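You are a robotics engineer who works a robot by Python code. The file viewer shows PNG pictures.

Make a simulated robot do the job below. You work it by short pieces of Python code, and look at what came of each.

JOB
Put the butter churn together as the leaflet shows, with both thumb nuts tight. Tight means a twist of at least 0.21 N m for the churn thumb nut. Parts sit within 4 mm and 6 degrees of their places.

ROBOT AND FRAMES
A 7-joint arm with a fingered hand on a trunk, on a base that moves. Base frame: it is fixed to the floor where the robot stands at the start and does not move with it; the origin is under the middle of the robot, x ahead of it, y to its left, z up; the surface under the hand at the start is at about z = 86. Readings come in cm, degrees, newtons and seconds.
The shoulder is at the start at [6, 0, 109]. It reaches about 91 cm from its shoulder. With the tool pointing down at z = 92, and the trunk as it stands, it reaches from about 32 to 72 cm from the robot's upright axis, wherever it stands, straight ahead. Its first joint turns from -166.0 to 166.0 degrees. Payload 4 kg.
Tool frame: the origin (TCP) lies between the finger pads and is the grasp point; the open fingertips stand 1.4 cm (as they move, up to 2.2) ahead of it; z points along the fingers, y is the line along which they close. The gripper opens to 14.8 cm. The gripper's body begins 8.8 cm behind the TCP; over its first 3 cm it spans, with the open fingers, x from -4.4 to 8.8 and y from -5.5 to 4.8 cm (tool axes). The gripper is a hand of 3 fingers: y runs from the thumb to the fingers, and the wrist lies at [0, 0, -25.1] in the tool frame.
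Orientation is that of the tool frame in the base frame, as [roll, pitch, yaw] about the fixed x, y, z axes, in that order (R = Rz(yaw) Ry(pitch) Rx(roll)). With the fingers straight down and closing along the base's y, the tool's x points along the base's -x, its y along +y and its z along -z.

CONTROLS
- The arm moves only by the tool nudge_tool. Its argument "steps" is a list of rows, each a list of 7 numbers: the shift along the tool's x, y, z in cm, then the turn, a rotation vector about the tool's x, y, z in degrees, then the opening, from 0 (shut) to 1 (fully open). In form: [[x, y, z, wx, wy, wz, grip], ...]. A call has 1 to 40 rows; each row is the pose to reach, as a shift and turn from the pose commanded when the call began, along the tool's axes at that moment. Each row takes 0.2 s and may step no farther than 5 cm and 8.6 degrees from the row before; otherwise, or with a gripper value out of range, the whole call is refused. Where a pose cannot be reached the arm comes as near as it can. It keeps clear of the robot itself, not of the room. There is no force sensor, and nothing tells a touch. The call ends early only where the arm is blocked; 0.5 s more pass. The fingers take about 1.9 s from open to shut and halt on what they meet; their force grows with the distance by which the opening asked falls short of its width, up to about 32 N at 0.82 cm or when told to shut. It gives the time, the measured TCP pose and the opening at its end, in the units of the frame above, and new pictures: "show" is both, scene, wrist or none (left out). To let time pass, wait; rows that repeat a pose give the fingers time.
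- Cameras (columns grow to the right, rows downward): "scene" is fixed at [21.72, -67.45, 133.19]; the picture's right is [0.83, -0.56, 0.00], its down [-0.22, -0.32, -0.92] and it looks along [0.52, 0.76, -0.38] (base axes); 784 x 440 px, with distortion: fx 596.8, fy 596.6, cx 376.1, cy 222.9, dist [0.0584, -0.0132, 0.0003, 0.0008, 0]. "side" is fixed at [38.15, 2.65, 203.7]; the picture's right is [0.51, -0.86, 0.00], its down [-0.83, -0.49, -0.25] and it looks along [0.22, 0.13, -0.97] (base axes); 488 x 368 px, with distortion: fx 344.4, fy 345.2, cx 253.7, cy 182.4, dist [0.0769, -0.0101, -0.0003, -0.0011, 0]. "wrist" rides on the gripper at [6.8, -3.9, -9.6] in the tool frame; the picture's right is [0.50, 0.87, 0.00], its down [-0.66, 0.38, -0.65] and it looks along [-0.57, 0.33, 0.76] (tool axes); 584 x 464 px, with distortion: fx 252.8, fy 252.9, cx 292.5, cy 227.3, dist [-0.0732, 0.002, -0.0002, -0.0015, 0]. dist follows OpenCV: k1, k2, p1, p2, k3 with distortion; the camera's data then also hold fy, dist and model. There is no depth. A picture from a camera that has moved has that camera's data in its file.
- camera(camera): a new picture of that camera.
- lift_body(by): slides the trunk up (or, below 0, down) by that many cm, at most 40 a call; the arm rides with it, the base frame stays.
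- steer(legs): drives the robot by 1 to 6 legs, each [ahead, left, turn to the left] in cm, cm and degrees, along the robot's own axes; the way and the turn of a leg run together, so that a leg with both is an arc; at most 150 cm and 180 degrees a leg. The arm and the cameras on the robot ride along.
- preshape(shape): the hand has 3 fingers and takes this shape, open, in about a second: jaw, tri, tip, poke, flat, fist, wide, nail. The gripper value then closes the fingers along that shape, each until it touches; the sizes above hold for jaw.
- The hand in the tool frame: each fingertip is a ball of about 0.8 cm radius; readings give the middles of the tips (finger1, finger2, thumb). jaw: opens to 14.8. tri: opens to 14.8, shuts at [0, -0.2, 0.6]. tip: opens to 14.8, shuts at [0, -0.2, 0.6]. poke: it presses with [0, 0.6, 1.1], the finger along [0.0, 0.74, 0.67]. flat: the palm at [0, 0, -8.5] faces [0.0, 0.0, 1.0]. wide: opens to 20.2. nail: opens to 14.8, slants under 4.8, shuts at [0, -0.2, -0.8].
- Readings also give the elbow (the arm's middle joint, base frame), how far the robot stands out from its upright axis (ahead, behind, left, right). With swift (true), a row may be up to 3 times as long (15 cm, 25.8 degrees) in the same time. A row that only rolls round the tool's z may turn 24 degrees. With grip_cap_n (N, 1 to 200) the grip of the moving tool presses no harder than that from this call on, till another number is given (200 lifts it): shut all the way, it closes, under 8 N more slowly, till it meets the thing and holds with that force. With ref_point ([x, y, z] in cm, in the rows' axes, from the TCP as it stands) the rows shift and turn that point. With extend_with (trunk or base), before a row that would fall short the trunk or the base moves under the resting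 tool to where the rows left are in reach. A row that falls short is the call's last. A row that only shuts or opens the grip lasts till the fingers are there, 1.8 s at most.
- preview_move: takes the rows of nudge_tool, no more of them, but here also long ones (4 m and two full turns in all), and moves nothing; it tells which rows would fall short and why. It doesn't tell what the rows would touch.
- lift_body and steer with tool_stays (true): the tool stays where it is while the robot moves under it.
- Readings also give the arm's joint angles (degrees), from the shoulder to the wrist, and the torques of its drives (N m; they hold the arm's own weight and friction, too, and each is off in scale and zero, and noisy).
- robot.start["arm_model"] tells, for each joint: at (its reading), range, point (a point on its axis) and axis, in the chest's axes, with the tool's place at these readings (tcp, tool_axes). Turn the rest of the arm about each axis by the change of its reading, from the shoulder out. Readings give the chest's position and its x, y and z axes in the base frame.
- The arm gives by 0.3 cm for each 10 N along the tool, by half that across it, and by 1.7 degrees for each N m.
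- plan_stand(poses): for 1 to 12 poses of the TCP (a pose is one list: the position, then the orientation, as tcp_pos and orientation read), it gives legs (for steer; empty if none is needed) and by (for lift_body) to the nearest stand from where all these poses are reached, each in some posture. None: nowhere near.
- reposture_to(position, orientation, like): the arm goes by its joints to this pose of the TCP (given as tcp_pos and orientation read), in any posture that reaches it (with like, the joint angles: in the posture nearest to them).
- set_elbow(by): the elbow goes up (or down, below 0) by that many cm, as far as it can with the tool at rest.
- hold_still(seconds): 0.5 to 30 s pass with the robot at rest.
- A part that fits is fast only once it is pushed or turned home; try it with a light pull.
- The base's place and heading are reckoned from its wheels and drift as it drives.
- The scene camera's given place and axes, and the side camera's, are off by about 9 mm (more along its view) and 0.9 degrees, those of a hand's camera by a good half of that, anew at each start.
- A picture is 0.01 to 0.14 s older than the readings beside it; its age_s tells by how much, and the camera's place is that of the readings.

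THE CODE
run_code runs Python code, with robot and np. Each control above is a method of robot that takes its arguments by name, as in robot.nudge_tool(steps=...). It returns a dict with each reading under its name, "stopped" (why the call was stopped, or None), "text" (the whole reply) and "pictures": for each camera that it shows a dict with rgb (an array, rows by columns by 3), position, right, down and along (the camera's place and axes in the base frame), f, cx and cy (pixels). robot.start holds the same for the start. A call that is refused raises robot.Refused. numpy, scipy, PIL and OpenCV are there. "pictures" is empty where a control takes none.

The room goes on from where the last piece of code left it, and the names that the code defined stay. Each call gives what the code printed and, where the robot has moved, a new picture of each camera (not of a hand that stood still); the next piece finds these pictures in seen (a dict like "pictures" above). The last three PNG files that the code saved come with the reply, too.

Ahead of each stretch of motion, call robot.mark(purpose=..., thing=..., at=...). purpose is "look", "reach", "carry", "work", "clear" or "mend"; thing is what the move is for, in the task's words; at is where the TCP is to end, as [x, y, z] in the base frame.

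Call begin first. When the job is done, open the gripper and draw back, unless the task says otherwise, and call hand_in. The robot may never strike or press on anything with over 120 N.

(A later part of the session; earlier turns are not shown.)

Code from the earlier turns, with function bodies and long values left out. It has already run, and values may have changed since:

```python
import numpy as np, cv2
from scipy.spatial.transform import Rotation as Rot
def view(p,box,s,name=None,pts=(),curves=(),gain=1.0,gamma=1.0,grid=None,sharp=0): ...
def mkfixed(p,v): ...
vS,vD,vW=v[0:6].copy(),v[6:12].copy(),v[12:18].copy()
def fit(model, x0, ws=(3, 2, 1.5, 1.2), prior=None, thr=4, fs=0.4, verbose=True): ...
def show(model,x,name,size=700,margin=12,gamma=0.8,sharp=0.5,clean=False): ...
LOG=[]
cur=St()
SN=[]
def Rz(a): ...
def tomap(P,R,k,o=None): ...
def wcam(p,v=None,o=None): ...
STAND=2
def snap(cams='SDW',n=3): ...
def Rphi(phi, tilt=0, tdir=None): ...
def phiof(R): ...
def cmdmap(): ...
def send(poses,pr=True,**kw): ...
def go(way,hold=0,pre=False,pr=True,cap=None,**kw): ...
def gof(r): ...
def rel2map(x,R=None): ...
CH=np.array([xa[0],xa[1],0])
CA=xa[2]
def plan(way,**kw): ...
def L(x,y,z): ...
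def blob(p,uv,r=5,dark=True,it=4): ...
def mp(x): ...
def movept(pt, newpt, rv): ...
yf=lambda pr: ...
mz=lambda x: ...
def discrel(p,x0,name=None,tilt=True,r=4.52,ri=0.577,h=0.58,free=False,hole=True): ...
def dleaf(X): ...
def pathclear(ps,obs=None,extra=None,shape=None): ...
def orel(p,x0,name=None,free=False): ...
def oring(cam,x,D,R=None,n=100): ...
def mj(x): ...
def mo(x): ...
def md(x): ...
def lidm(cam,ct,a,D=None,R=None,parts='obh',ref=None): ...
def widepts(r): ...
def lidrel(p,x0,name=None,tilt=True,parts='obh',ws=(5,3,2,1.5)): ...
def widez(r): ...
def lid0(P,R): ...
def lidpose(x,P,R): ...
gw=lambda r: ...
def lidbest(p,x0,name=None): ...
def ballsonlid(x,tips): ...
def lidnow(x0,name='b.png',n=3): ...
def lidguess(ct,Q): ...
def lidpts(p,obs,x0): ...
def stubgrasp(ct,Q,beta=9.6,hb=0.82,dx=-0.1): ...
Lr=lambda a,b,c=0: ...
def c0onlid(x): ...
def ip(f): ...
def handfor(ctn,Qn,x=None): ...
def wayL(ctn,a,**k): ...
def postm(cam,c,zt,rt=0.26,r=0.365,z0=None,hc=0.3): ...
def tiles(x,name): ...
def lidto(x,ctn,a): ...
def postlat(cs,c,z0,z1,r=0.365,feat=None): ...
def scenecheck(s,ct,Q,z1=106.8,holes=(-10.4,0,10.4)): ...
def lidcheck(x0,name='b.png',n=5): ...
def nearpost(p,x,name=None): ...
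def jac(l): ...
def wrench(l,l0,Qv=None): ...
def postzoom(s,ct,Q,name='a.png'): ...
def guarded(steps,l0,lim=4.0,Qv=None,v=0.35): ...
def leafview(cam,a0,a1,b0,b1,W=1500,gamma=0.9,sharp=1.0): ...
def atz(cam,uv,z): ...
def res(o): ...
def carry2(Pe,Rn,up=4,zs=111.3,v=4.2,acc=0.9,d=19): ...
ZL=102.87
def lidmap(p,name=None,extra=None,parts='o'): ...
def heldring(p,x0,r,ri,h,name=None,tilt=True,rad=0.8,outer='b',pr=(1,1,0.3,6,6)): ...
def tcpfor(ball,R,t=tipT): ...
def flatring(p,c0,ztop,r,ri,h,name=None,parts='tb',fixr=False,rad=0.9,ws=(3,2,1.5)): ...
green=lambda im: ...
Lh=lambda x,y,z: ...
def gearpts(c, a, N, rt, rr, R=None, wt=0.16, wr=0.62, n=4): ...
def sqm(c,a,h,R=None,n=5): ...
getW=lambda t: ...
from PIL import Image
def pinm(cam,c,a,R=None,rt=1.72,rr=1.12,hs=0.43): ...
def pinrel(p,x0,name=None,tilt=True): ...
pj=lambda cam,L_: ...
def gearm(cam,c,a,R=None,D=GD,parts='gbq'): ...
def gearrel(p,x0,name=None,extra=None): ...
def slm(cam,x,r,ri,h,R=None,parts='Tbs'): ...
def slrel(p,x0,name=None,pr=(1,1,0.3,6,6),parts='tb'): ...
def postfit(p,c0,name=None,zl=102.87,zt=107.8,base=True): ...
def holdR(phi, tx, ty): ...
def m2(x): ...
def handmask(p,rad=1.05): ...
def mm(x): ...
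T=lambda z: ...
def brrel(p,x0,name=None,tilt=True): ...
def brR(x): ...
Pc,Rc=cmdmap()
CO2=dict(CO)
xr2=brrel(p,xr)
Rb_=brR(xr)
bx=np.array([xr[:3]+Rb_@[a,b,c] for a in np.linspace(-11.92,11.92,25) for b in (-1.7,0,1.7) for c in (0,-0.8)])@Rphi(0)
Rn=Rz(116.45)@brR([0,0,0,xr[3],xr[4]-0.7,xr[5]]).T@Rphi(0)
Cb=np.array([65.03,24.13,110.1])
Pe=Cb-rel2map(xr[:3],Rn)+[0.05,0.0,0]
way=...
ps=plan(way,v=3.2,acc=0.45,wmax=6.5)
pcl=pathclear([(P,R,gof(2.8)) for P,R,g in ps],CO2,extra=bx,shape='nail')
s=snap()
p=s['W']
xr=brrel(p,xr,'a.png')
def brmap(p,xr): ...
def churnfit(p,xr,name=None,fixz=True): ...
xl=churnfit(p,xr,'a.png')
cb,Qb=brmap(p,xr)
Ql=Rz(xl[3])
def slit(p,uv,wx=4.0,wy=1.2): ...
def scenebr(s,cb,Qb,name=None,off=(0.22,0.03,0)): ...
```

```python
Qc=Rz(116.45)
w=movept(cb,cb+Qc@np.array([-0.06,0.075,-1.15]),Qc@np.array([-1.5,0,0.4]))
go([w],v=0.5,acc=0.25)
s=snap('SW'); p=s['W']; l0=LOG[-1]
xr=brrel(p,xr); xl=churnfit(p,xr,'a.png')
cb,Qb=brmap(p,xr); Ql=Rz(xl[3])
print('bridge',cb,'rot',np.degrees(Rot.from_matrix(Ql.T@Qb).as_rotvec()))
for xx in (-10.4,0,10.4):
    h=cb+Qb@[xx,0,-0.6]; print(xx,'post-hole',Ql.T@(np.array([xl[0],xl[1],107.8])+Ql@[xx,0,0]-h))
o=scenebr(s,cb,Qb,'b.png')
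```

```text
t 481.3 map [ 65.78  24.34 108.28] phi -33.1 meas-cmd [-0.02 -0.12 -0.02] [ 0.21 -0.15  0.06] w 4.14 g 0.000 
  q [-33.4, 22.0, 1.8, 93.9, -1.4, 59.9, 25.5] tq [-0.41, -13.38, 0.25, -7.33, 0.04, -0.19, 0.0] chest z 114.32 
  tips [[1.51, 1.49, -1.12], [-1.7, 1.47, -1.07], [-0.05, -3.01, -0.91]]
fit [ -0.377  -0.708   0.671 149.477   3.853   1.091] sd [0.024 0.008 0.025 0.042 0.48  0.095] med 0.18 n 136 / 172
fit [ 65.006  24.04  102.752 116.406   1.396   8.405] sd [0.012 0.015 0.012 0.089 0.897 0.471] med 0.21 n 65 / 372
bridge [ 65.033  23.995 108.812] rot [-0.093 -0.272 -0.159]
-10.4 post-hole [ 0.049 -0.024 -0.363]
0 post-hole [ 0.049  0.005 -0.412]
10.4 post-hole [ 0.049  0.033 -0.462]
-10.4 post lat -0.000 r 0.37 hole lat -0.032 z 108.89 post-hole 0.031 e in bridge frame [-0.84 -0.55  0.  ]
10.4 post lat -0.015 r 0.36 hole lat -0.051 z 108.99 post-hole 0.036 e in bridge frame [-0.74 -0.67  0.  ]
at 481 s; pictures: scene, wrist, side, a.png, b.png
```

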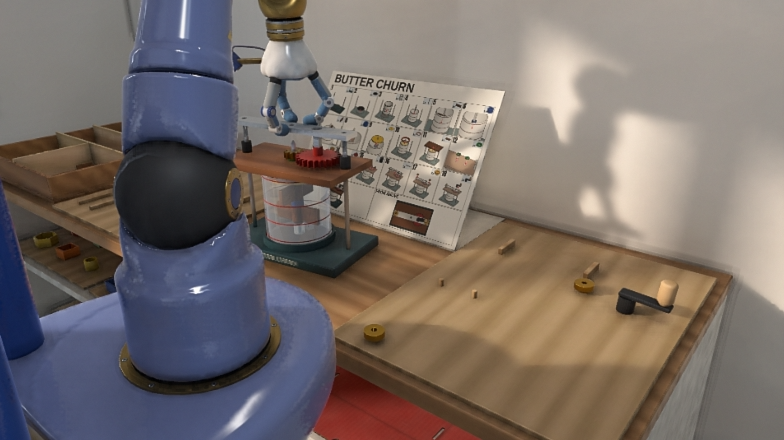

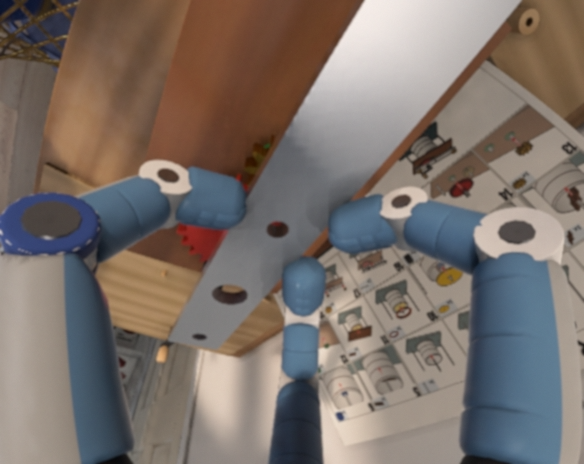

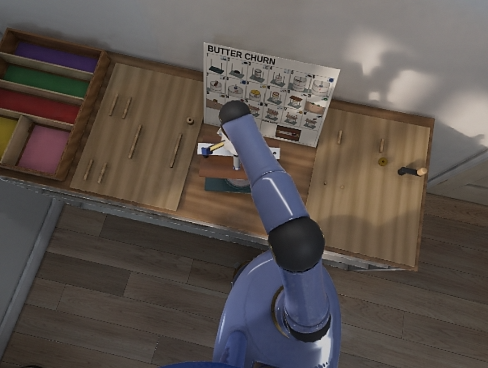

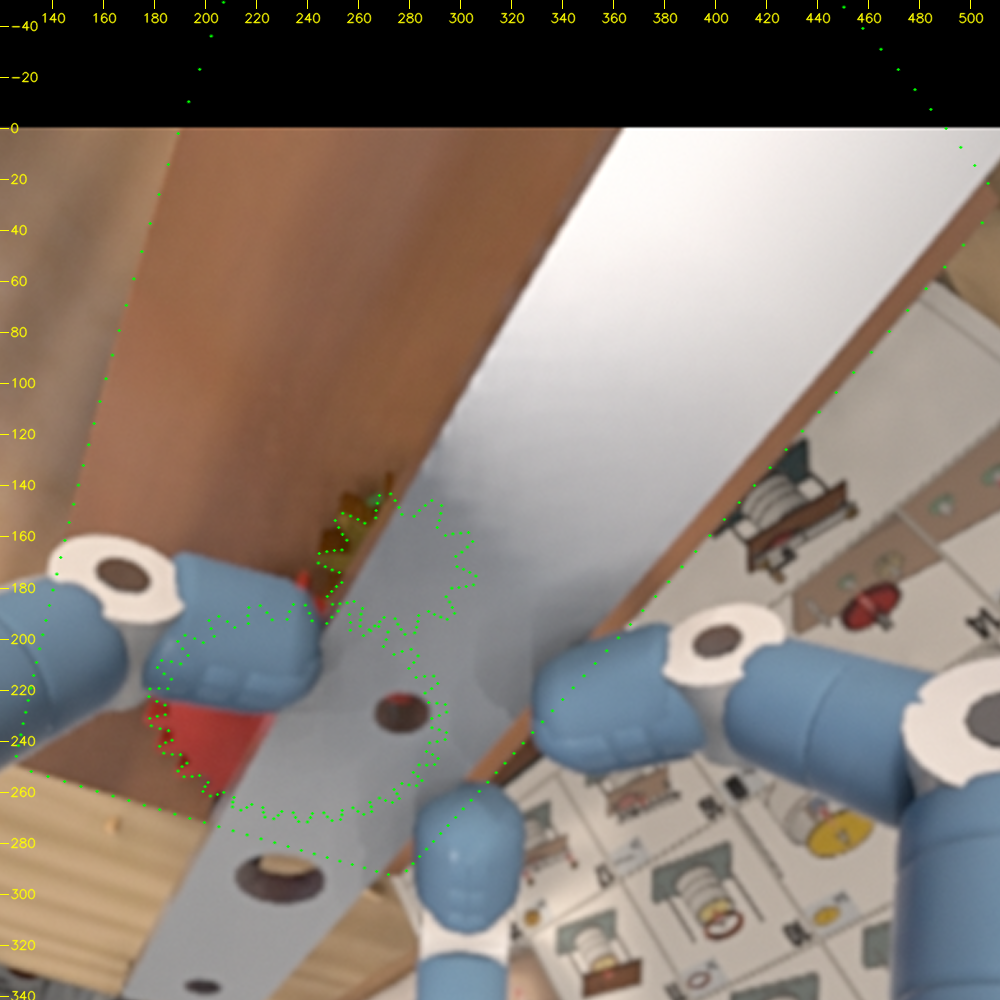

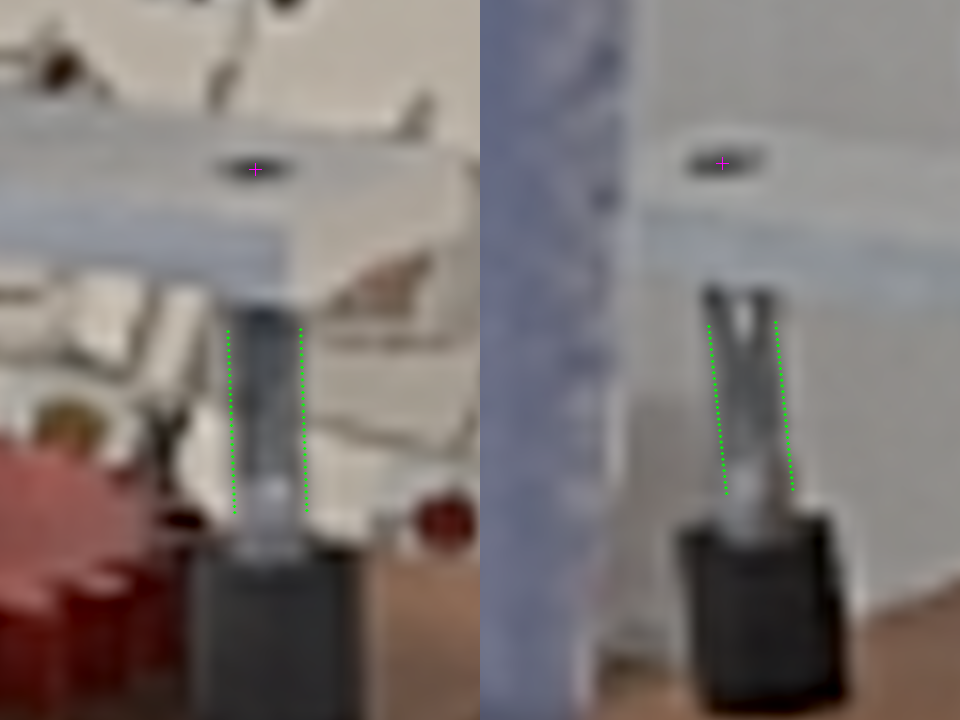

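```python
Pc,Rc=cmdmap()
go([dict(P=Pc+Qc@np.array([-0.015,-0.015,-0.8]))],v=0.35,acc=0.25,pr=False)
F,T=wrench(LOG[-1],l0,Qc); print(F,T,tomap(cur.P,cur.R,STAND)[0])
ok=F[2]<2.5
if ok: ok=guarded([1.25,0.6],l0,lim=2.5,Qv=Qc,v=0.4)
s=snap('SW'); p=s['W']
xr=brrel(p,xr,'a.png'); print(brmap(p,xr)[0])
view(s['S'],(225,100,385,190),8,'b.png',gamma=0.8,sharp=0.5,grid=10);
```

```text
[ 0.7 -0.9 -0. ] [ 0.18  0.15 -0.05] [ 65.791  24.418 107.5  ]
z 106.25 lag -0.00 [ 1.1 -1.7 -0.4] [ 0.29  0.23 -0.03]
z 105.80 lag 0.15 [-0.1 -0.4  3.7] [ 0.07  0.05 -0.02]
fit [ -0.409  -0.687   0.71  150.142   4.268   1.259] sd [0.022 0.007 0.023 0.038 0.44  0.084] med 0.18 n 132 / 172
[ 65.196  24.026 106.431]
at 484 s; pictures: scene, wrist, side, a.png, b.png
```

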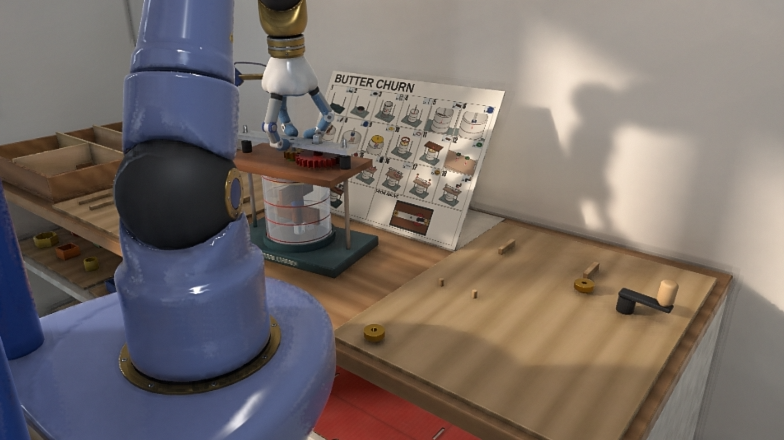

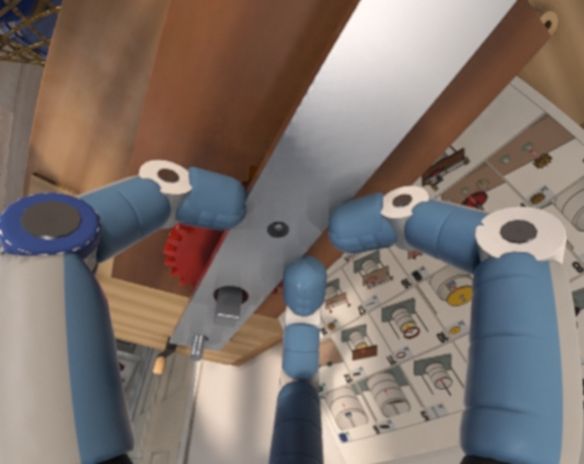

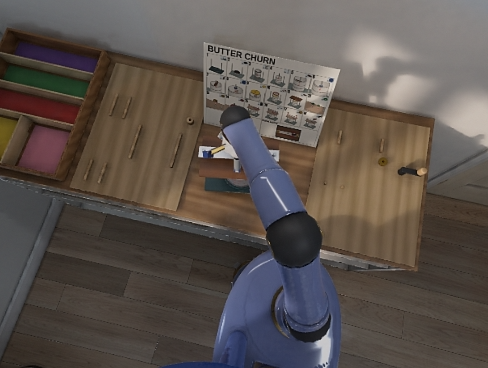

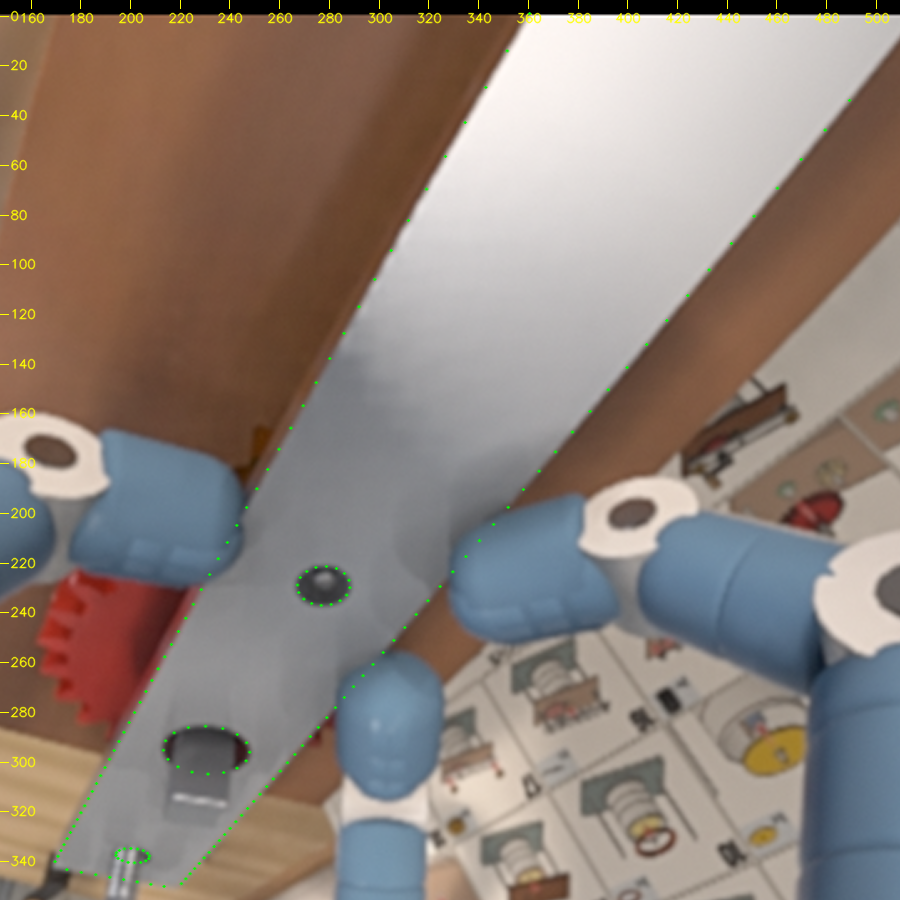

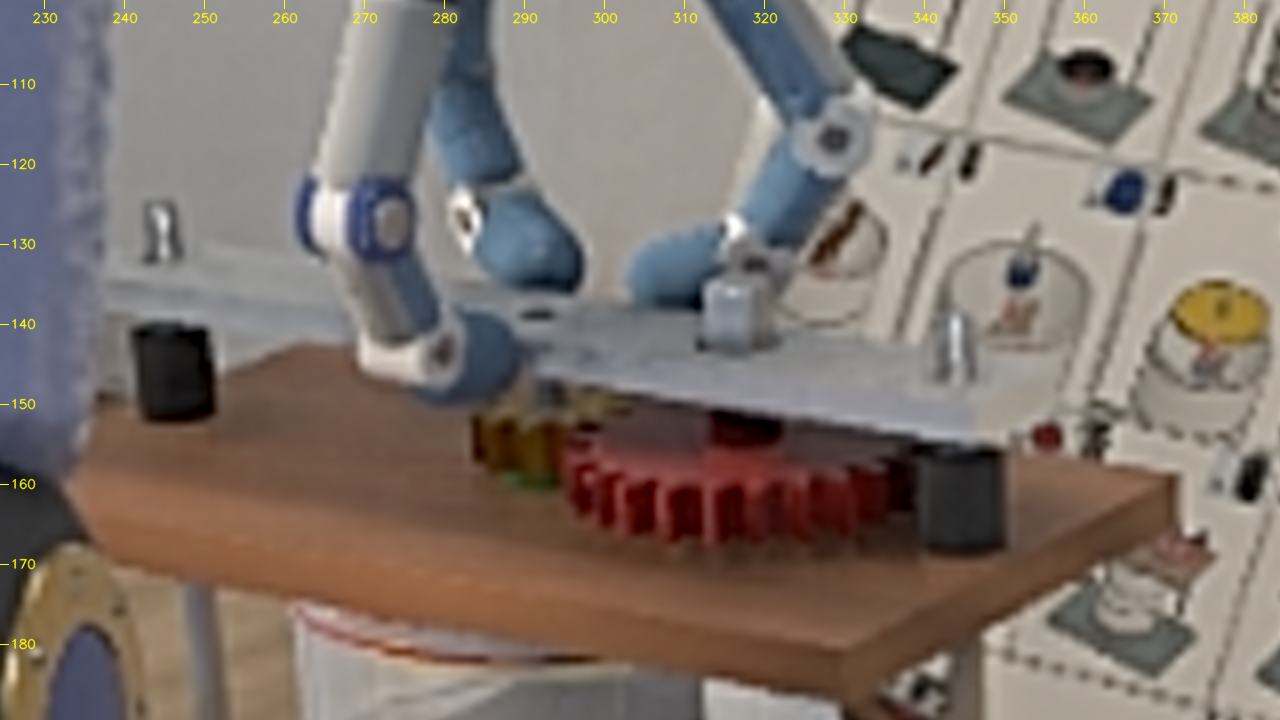

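```python
cb,Qb=brmap(p,xr); cw=wcam(p); p.pop('mask',None)
def mm(x): return [(cw,k) for k in sqm([x[0],x[1],x[2]],x[3],0.524,n=8)]
c0=cb+Qb@[-5.12,0,0]
xq=fit(mm,[c0[0],c0[1],107.8,-55.3],ws=(3,2,1.5,1.2),thr=2,prior=[1,1,0.05,1]); print('square - hole',Qc.T@(xq[:3]-c0))
t=[view(p,(200,270,260,330),10,curves=pj(cw,[k for _,k in mm(xq)]),gamma=0.8,sharp=0.6,grid=10),view(p,(170,315,230,375),10,gamma=0.8,sharp=0.6,grid=10),view(p,(258,209,298,249),15,gamma=0.8,sharp=0.6,grid=10)]
Image.fromarray(np.hstack(t)).save('a.png')
t=[view(s['S'],(230,115,260,145),20,gamma=0.8,sharp=0.6,grid=10),view(s['S'],(303,127,333,157),20,gamma=0.8,sharp=0.6,grid=10),view(s['S'],(329,131,359,161),20,gamma=0.8,sharp=0.6,grid=10)]
Image.fromarray(np.hstack(t)).save('b.png')
print(np.degrees(Rot.from_matrix(Qc.T@Qb).as_rotvec()))
```

```text
fit [ 66.981  19.821 108.117 -54.64 ] sd [0.097 0.101 0.076 1.227] med 0.13 n 30 / 32
square - hole [0.56  0.314 1.688]
[ 0.376 -0.026  0.438]
at 484 s; pictures: a.png, b.png
```

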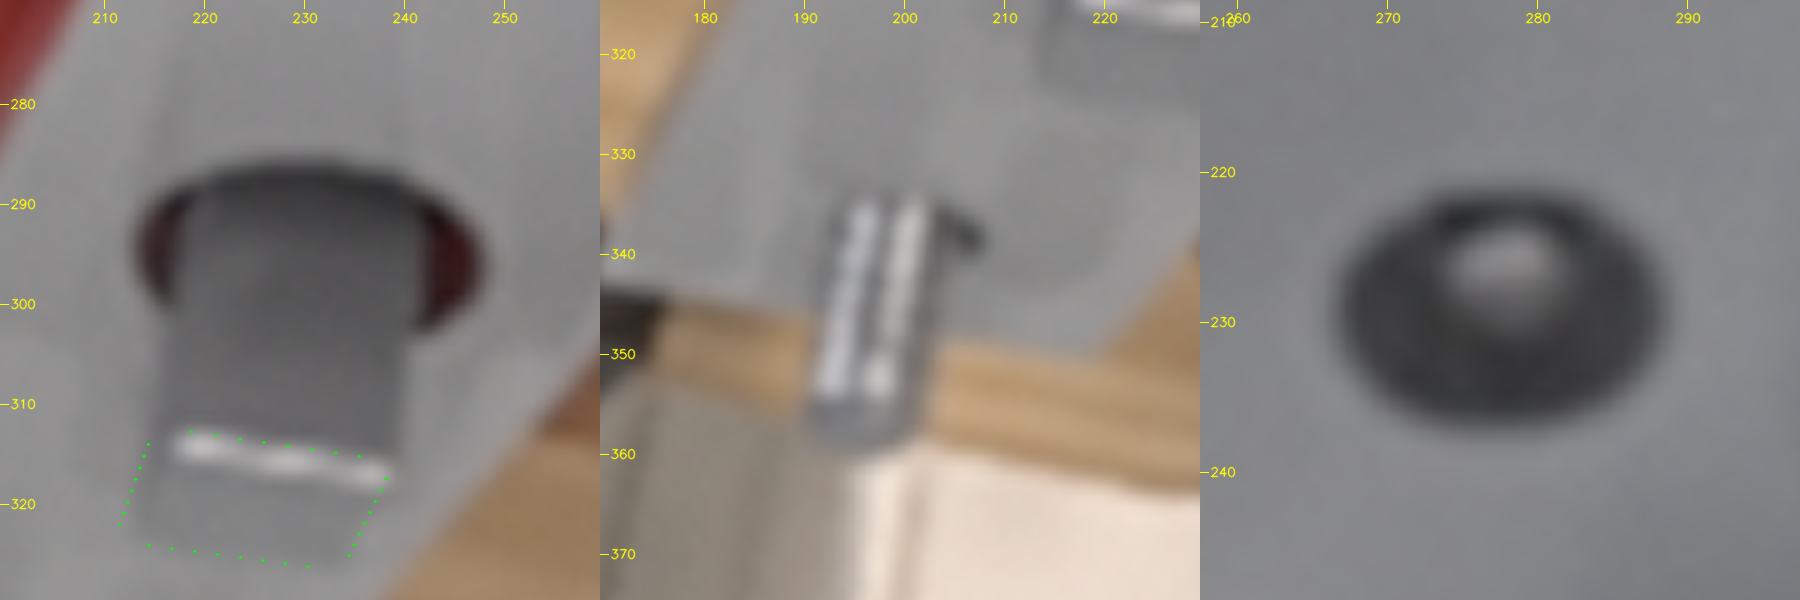

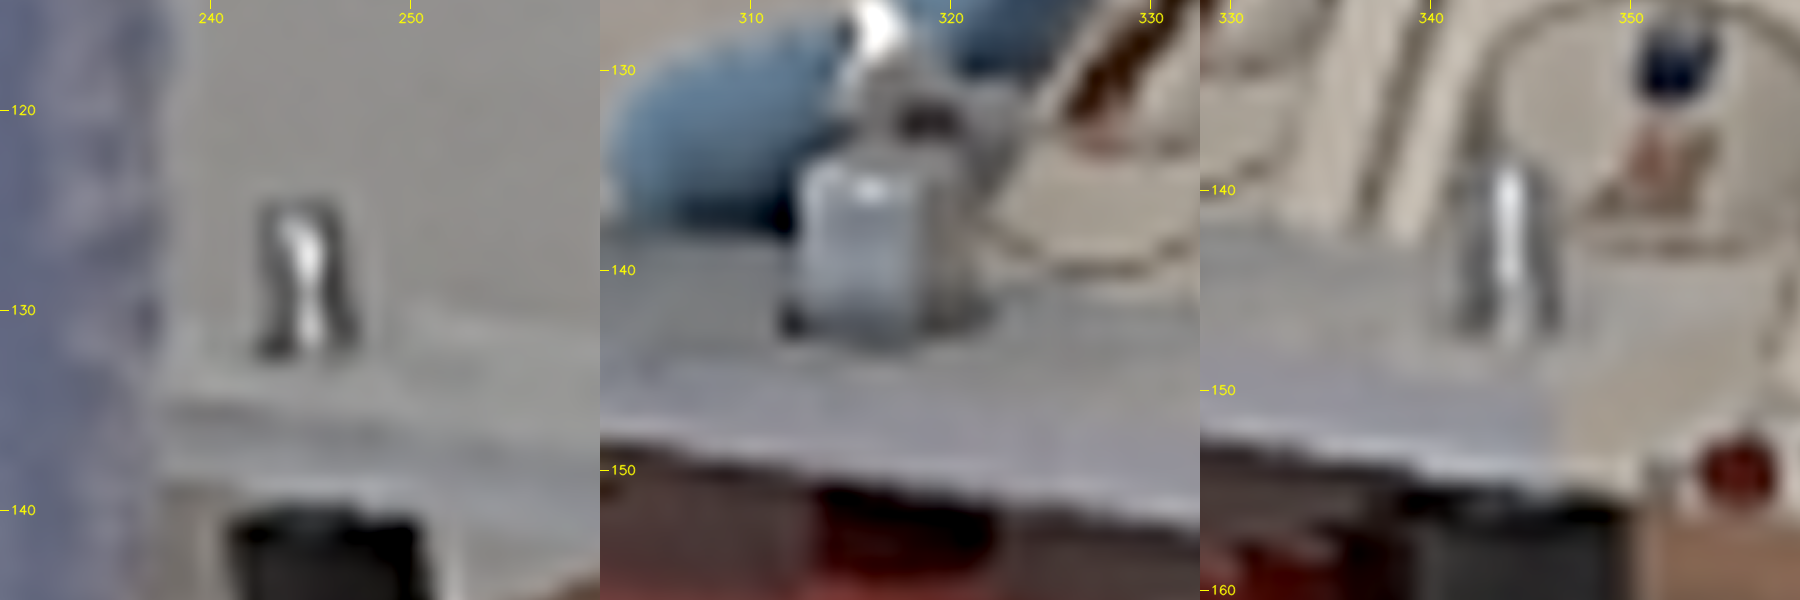

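```python
w=movept(cb,cb+Qc@np.array([0,0.0,0.05]),Qc@np.array([0,0,-0.42]))
send([(w['P'],w['R'],0)],pr=False); print(wrench(LOG[-1],l0,Qc),tomap(cur.P,cur.R,STAND)[0])
ok=guarded([0.25],l0,lim=4,Qv=Qc,v=0.3)
s=snap('SW'); p=s['W']
xr=brrel(p,xr); cb,Qb=brmap(p,xr); print(cb,np.degrees(Rot.from_matrix(Qc.T@Qb).as_rotvec()))
t=[view(p,(200,270,260,330),10,gamma=0.8,sharp=0.6,grid=10),view(p,(170,315,230,375),10,gamma=0.8,sharp=0.6,grid=10),view(p,(258,209,298,249),15,gamma=0.8,sharp=0.6,grid=10)]
Image.fromarray(np.hstack(t)).save('a.png')
view(s['S'],(225,100,385,190),8,'b.png',gamma=0.8,sharp=0.5,grid=10);
```

```text
(array([ 0.3, -1.1,  2.4]), array([ 0.3 ,  0.12, -0.  ])) [ 65.751  24.389 105.8  ]
z 105.75 lag 0.30 [ 0.3 -0.8  7.8] [ 0.27  0.21 -0.03]
fit [ -0.393  -0.677   0.755 150.578   4.674   1.291] sd [0.022 0.007 0.023 0.037 0.429 0.086] med 0.18 n 131 / 172
[ 65.043  24.072 106.465] [0.643 0.12  0.419]
at 485 s; pictures: scene, wrist, side, a.png, b.png
```

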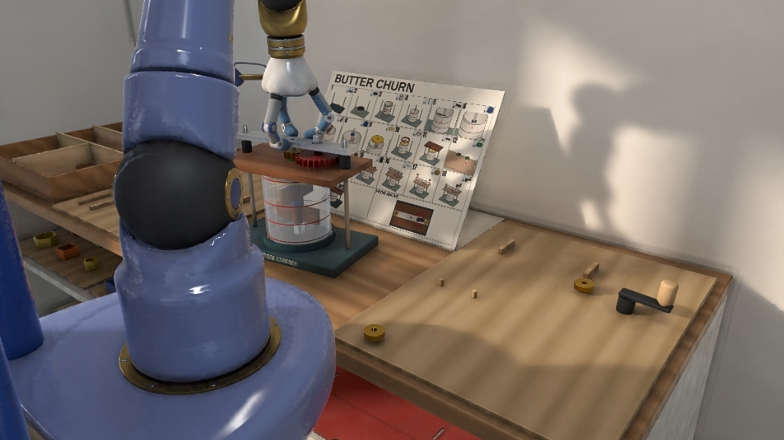

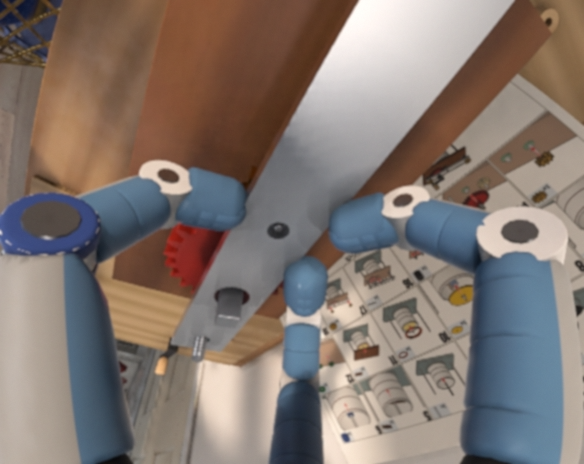

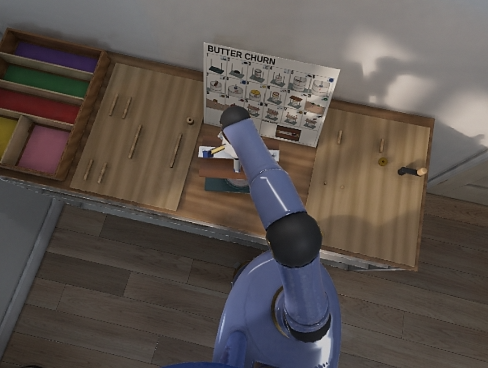

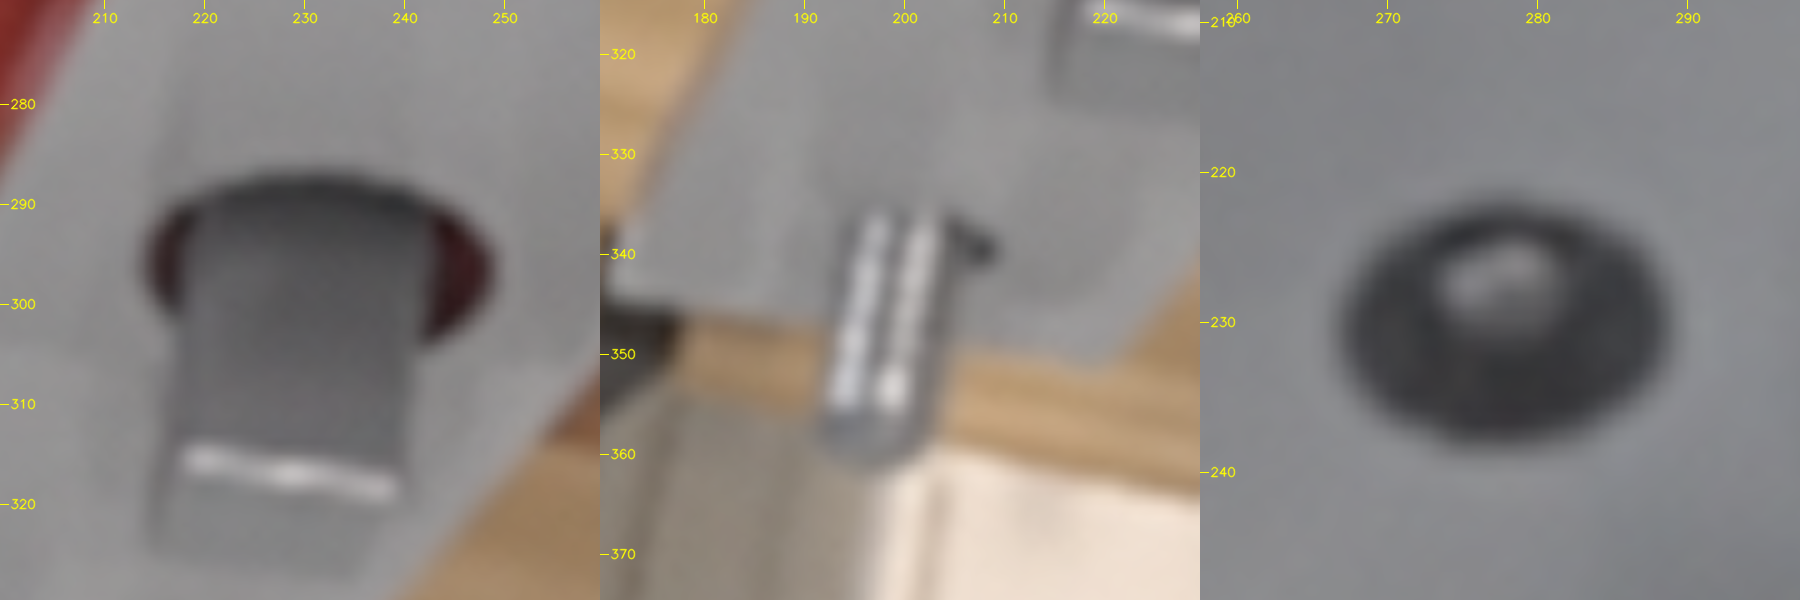

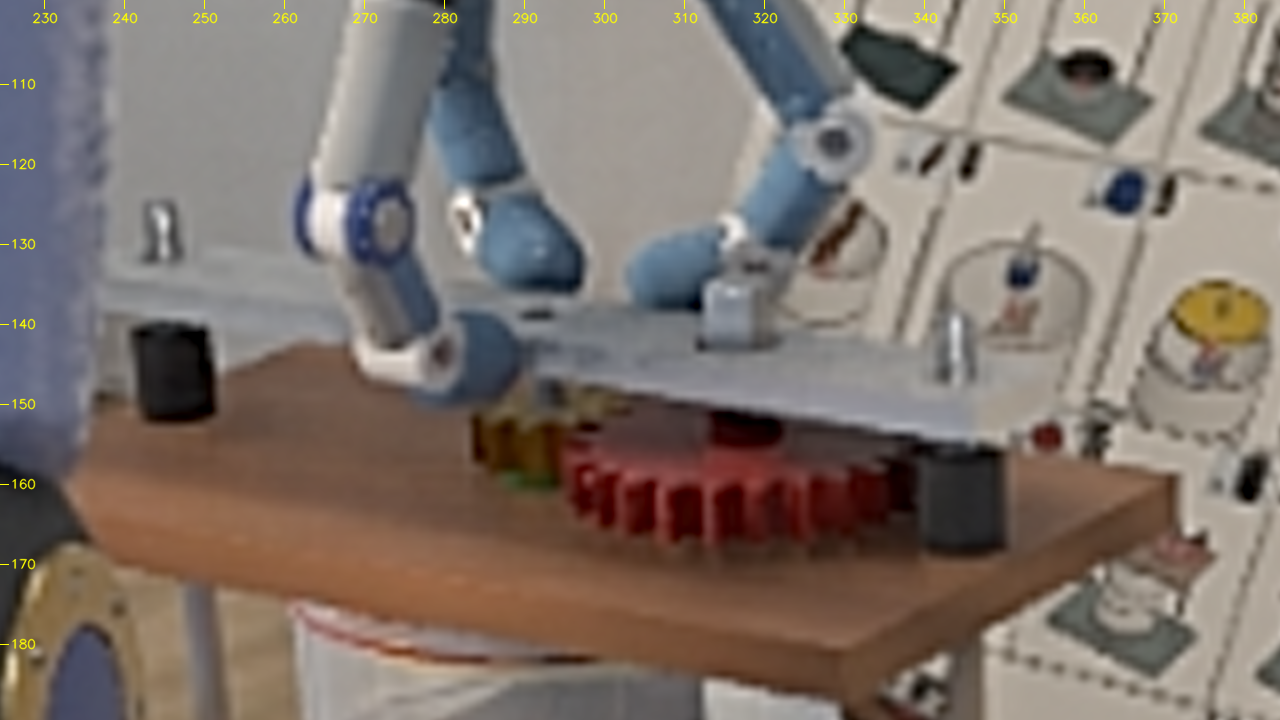

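```python
def brvslid(p,xr0,name=None):
    xr=brrel(p,xr0); xl=churnfit(p,xr,name,fixz=False); cb,Qb=brmap(p,xr); Ql=Rz(xl[3])
    print('t',p['clock'],'bridge z over lid %.2f'%(cb[2]-xl[2]),'rot',np.degrees(Rot.from_matrix(Ql.T@Qb).as_rotvec()),'lid-bridge',Ql.T@(xl[:3]-cb)*[1,1,0])
    return xr
for s_ in SN[-3:]: brvslid(s_['W'],xr)
Pc,Rc=cmdmap(); go([dict(P=Pc+[0,0,0.5])],v=0.35,acc=0.25,pr=False); print(wrench(LOG[-1],l0,Qc),tomap(cur.P,cur.R,STAND)[0])
s=snap('SW'); p=s['W']; xr=brvslid(p,xr,'c.png')
t=[view(p,(200,270,260,330),10,gamma=0.8,sharp=0.6,grid=10),view(p,(170,315,230,375),10,gamma=0.8,sharp=0.6,grid=10),view(p,(258,209,298,249),15,gamma=0.8,sharp=0.6,grid=10)]
Image.fromarray(np.hstack(t)).save('a.png')
t=[view(s['S'],(230,115,260,145),20,gamma=0.8,sharp=0.6,grid=10),view(s['S'],(303,127,333,157),20,gamma=0.8,sharp=0.6,grid=10),view(s['S'],(329,131,359,161),20,gamma=0.8,sharp=0.6,grid=10)]
Image.fromarray(np.hstack(t)).save('b.png')
```

```text
fit [ -0.378  -0.706   0.67  149.457   3.958   1.122] sd [0.023 0.007 0.024 0.042 0.467 0.095] med 0.18 n 137 / 172
fit [ 65.015  24.02  102.743 116.364   0.879   8.557] sd [0.012 0.014 0.011 0.084 0.869 0.46 ] med 0.15 n 64 / 372
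t 481.3 bridge z over lid 6.07 rot [ 0.013 -0.242 -0.136] lid-bridge [ 0.029  0.006 -0.   ]
fit [ -0.415  -0.684   0.713 150.123   4.296   1.296] sd [0.022 0.006 0.023 0.038 0.45  0.086] med 0.18 n 134 / 172
fit [ 65.197  23.968 102.823 116.394  -0.8     8.458] sd [0.012 0.013 0.009 0.08  2.667 0.41 ] med 0.17 n 61 / 372
t 484.0 bridge z over lid 3.61 rot [0.404 0.01  0.474] lid-bridge [-0.058  0.025 -0.   ]
fit [ -0.403  -0.674   0.764 150.589   4.865   1.263] sd [0.022 0.007 0.023 0.037 0.43  0.087] med 0.16 n 131 / 172
fit [ 65.077  24.003 102.859 116.591  -0.8     7.715] sd [0.013 0.012 0.008 0.084 2.667 0.399] med 0.18 n 57 / 372
t 485.0 bridge z over lid 3.61 rot [0.833 0.092 0.291] lid-bridge [-0.086 -0.002 -0.   ]
(array([ 0.4, -1.3, -1.3]), array([ 0.2 ,  0.09, -0.01])) [ 65.901  24.558 105.78 ]
fit [ -0.402  -0.687   0.699 150.562   3.109   1.523] sd [0.022 0.007 0.023 0.037 0.464 0.087] med 0.23 n 130 / 172
fit [ 65.116  24.066 102.798 116.477  -0.8     8.194] sd [0.012 0.01  0.008 0.079 2.667 0.412] med 0.21 n 54 / 372
t 485.9 bridge z over lid 3.70 rot [-0.831  0.309  0.278] lid-bridge [-0.046  0.009 -0.   ]
at 486 s; pictures: scene, wrist, side, c.png, a.png, b.png
```

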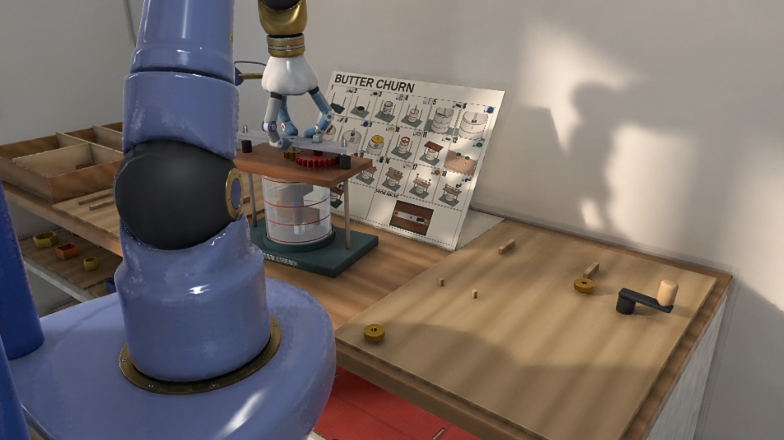

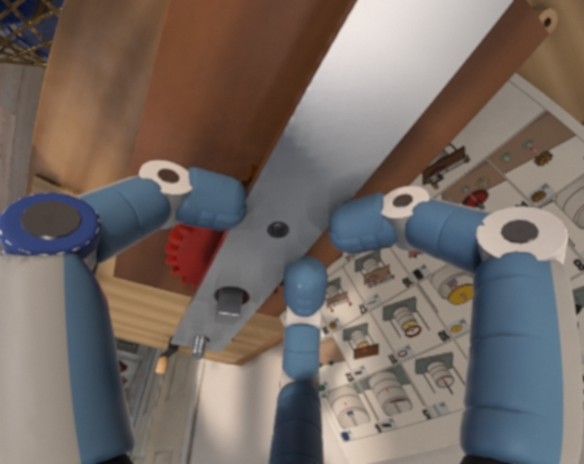

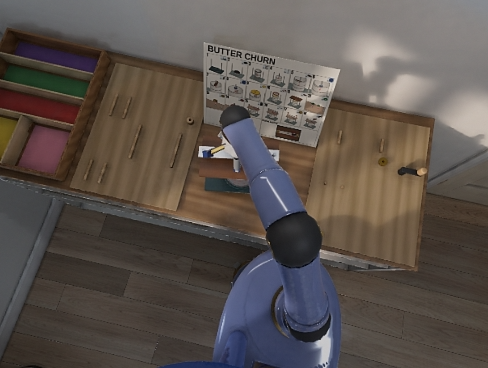

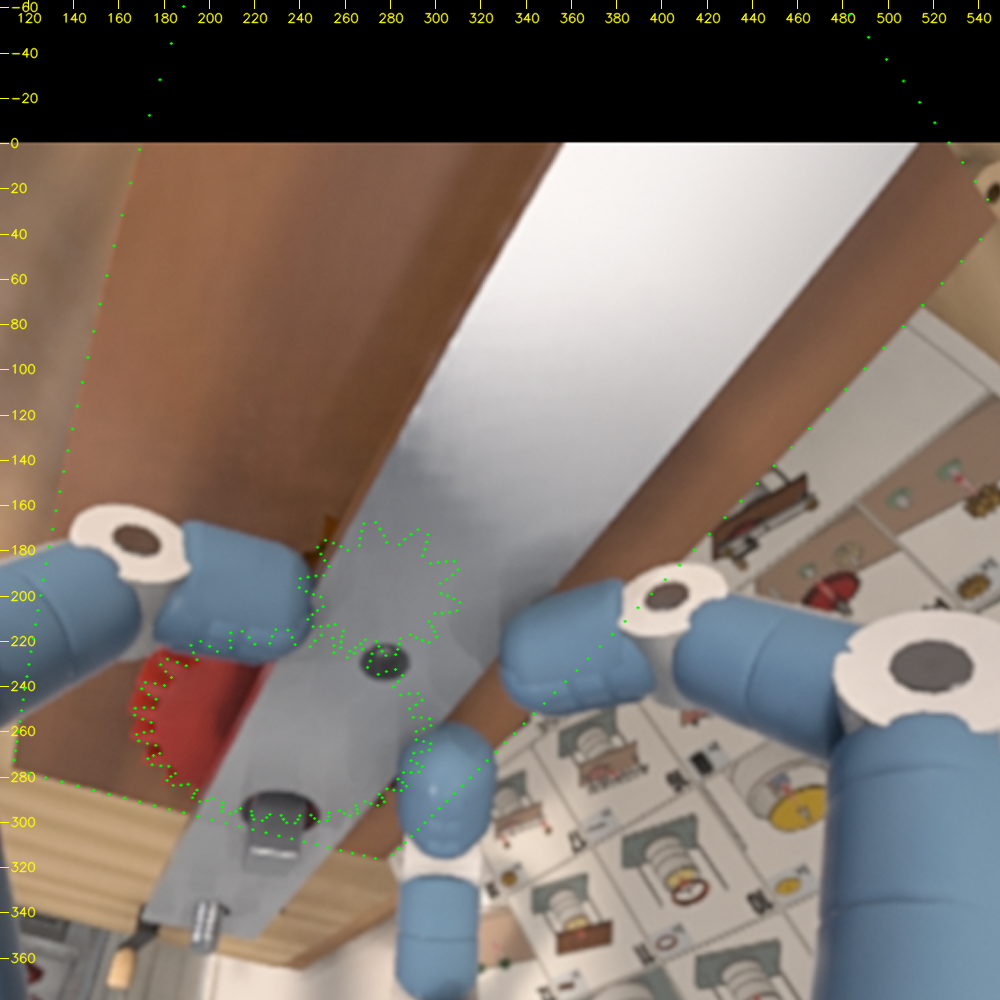

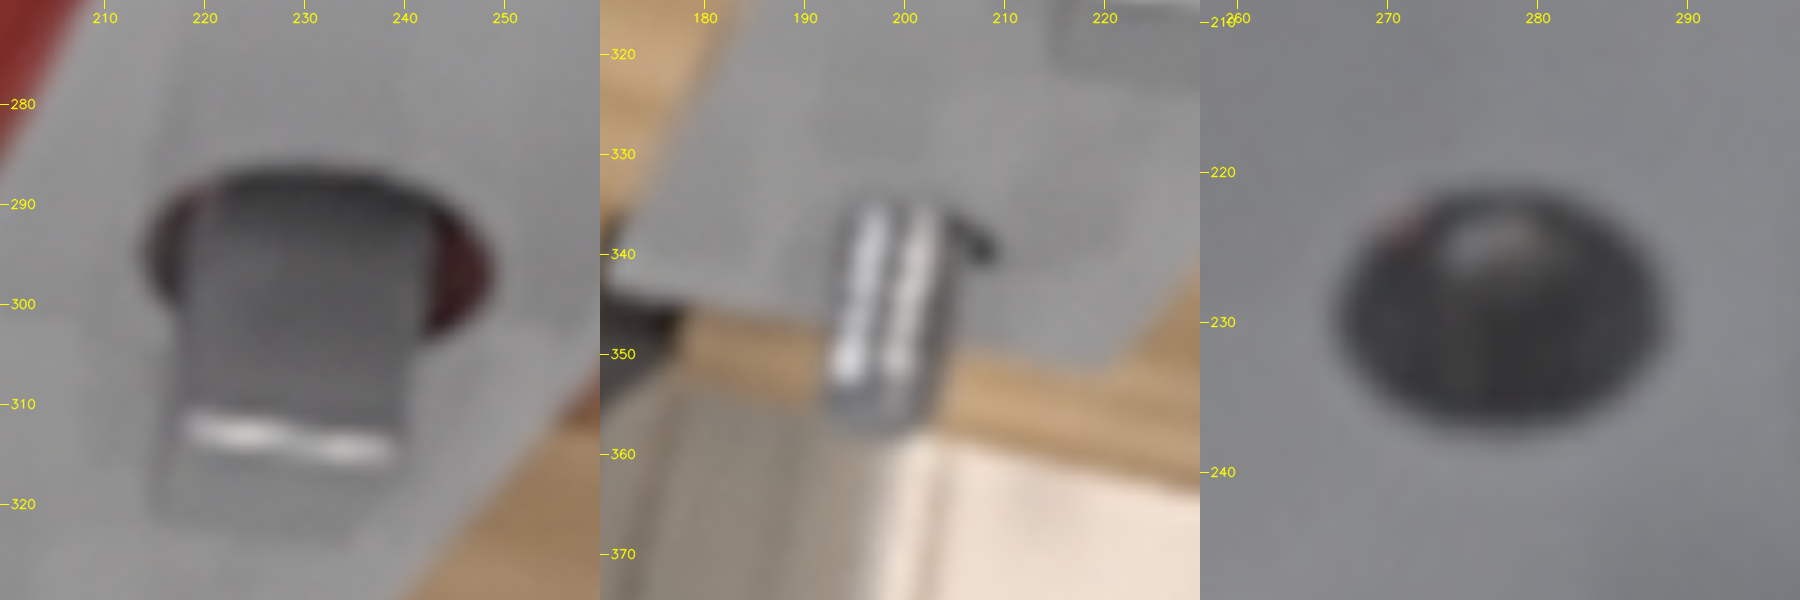

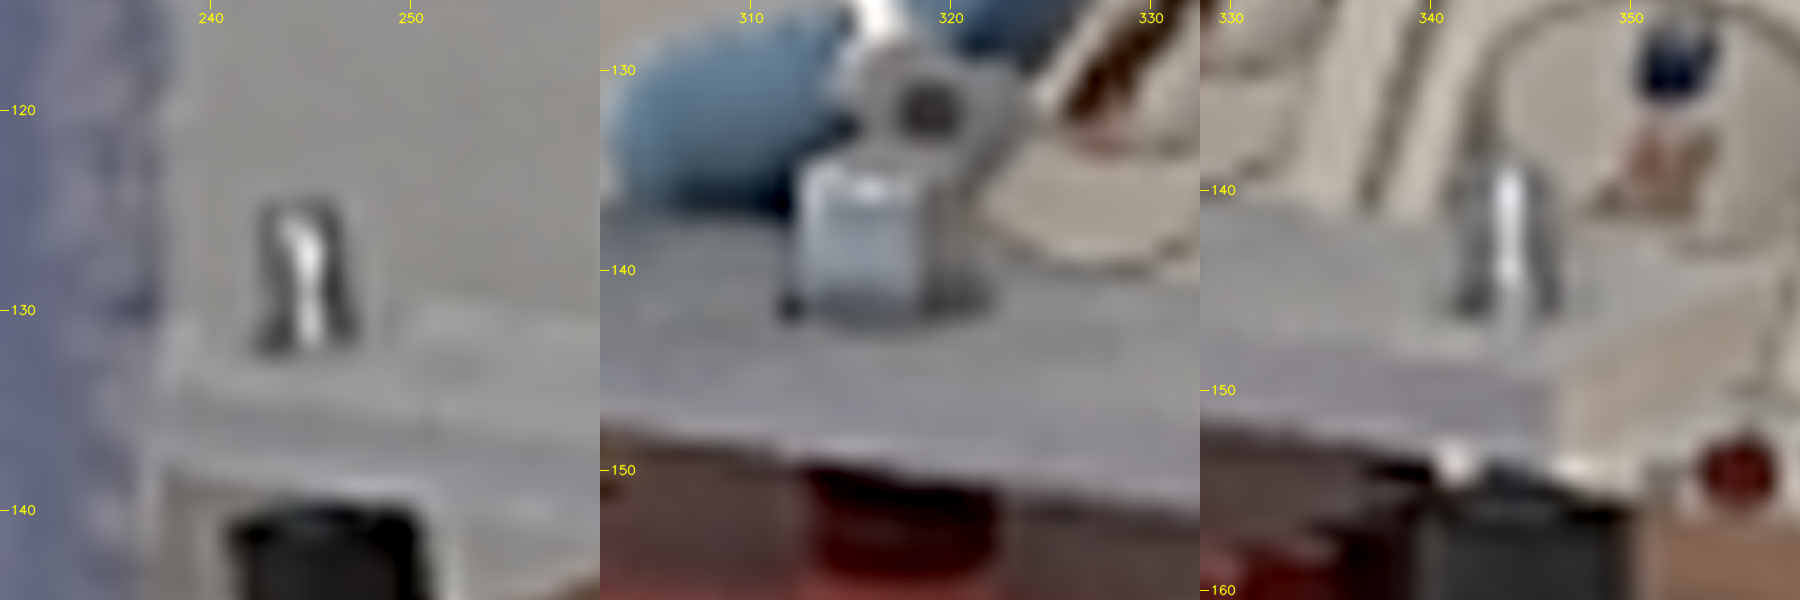

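```python
cb,Qb=brmap(p,xr)
w=movept(cb,cb+Qc@np.array([-0.04,0.0,0.08]),Qc@np.array([0,0,-0.7]))
send([(w['P'],w['R'],0)],pr=False); print(wrench(LOG[-1],l0,Qc),tomap(cur.P,cur.R,STAND)[0],cur.r['fingertips'])
s=snap('SW'); p=s['W']; xr=brvslid(p,xr)
def zoomholes():
    t=[view(p,(200,270,260,330),10,gamma=0.8,sharp=0.6,grid=10),view(p,(170,315,230,375),10,gamma=0.8,sharp=0.6,grid=10),view(p,(258,209,298,249),15,gamma=0.8,sharp=0.6,grid=10)]
    t2=[view(s['S'],(230,115,260,145),20,gamma=0.8,sharp=0.6,grid=10),view(s['S'],(303,127,333,157),20,gamma=0.8,sharp=0.6,grid=10),view(s['S'],(329,131,359,161),20,gamma=0.8,sharp=0.6,grid=10)]
    Image.fromarray(np.vstack([np.hstack(t),np.hstack(t2)])).save('a.png')
zoomholes()
```

```text
(array([ 0.8, -1. , -0.5]), array([0.14, 0.14, 0.01])) [ 65.871  24.448 106.08 ] [[1.68, 1.54, -1.09], [-1.55, 1.55, -1.26], [-0.05, -3.01, -0.91]]
fit [ -0.384  -0.689   0.692 150.558   3.      1.435] sd [0.021 0.006 0.022 0.038 0.457 0.082] med 0.19 n 131 / 172
fit [ 65.063  24.176 102.824 116.802  -0.168   8.087] sd [0.015 0.015 0.011 0.107 1.021 0.499] med 0.21 n 50 / 372
t 486.3 bridge z over lid 3.82 rot [-0.996  0.244 -0.439] lid-bridge [ 0.103  0.099 -0.   ]
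at 486 s; pictures: scene, wrist, side, a.png
```

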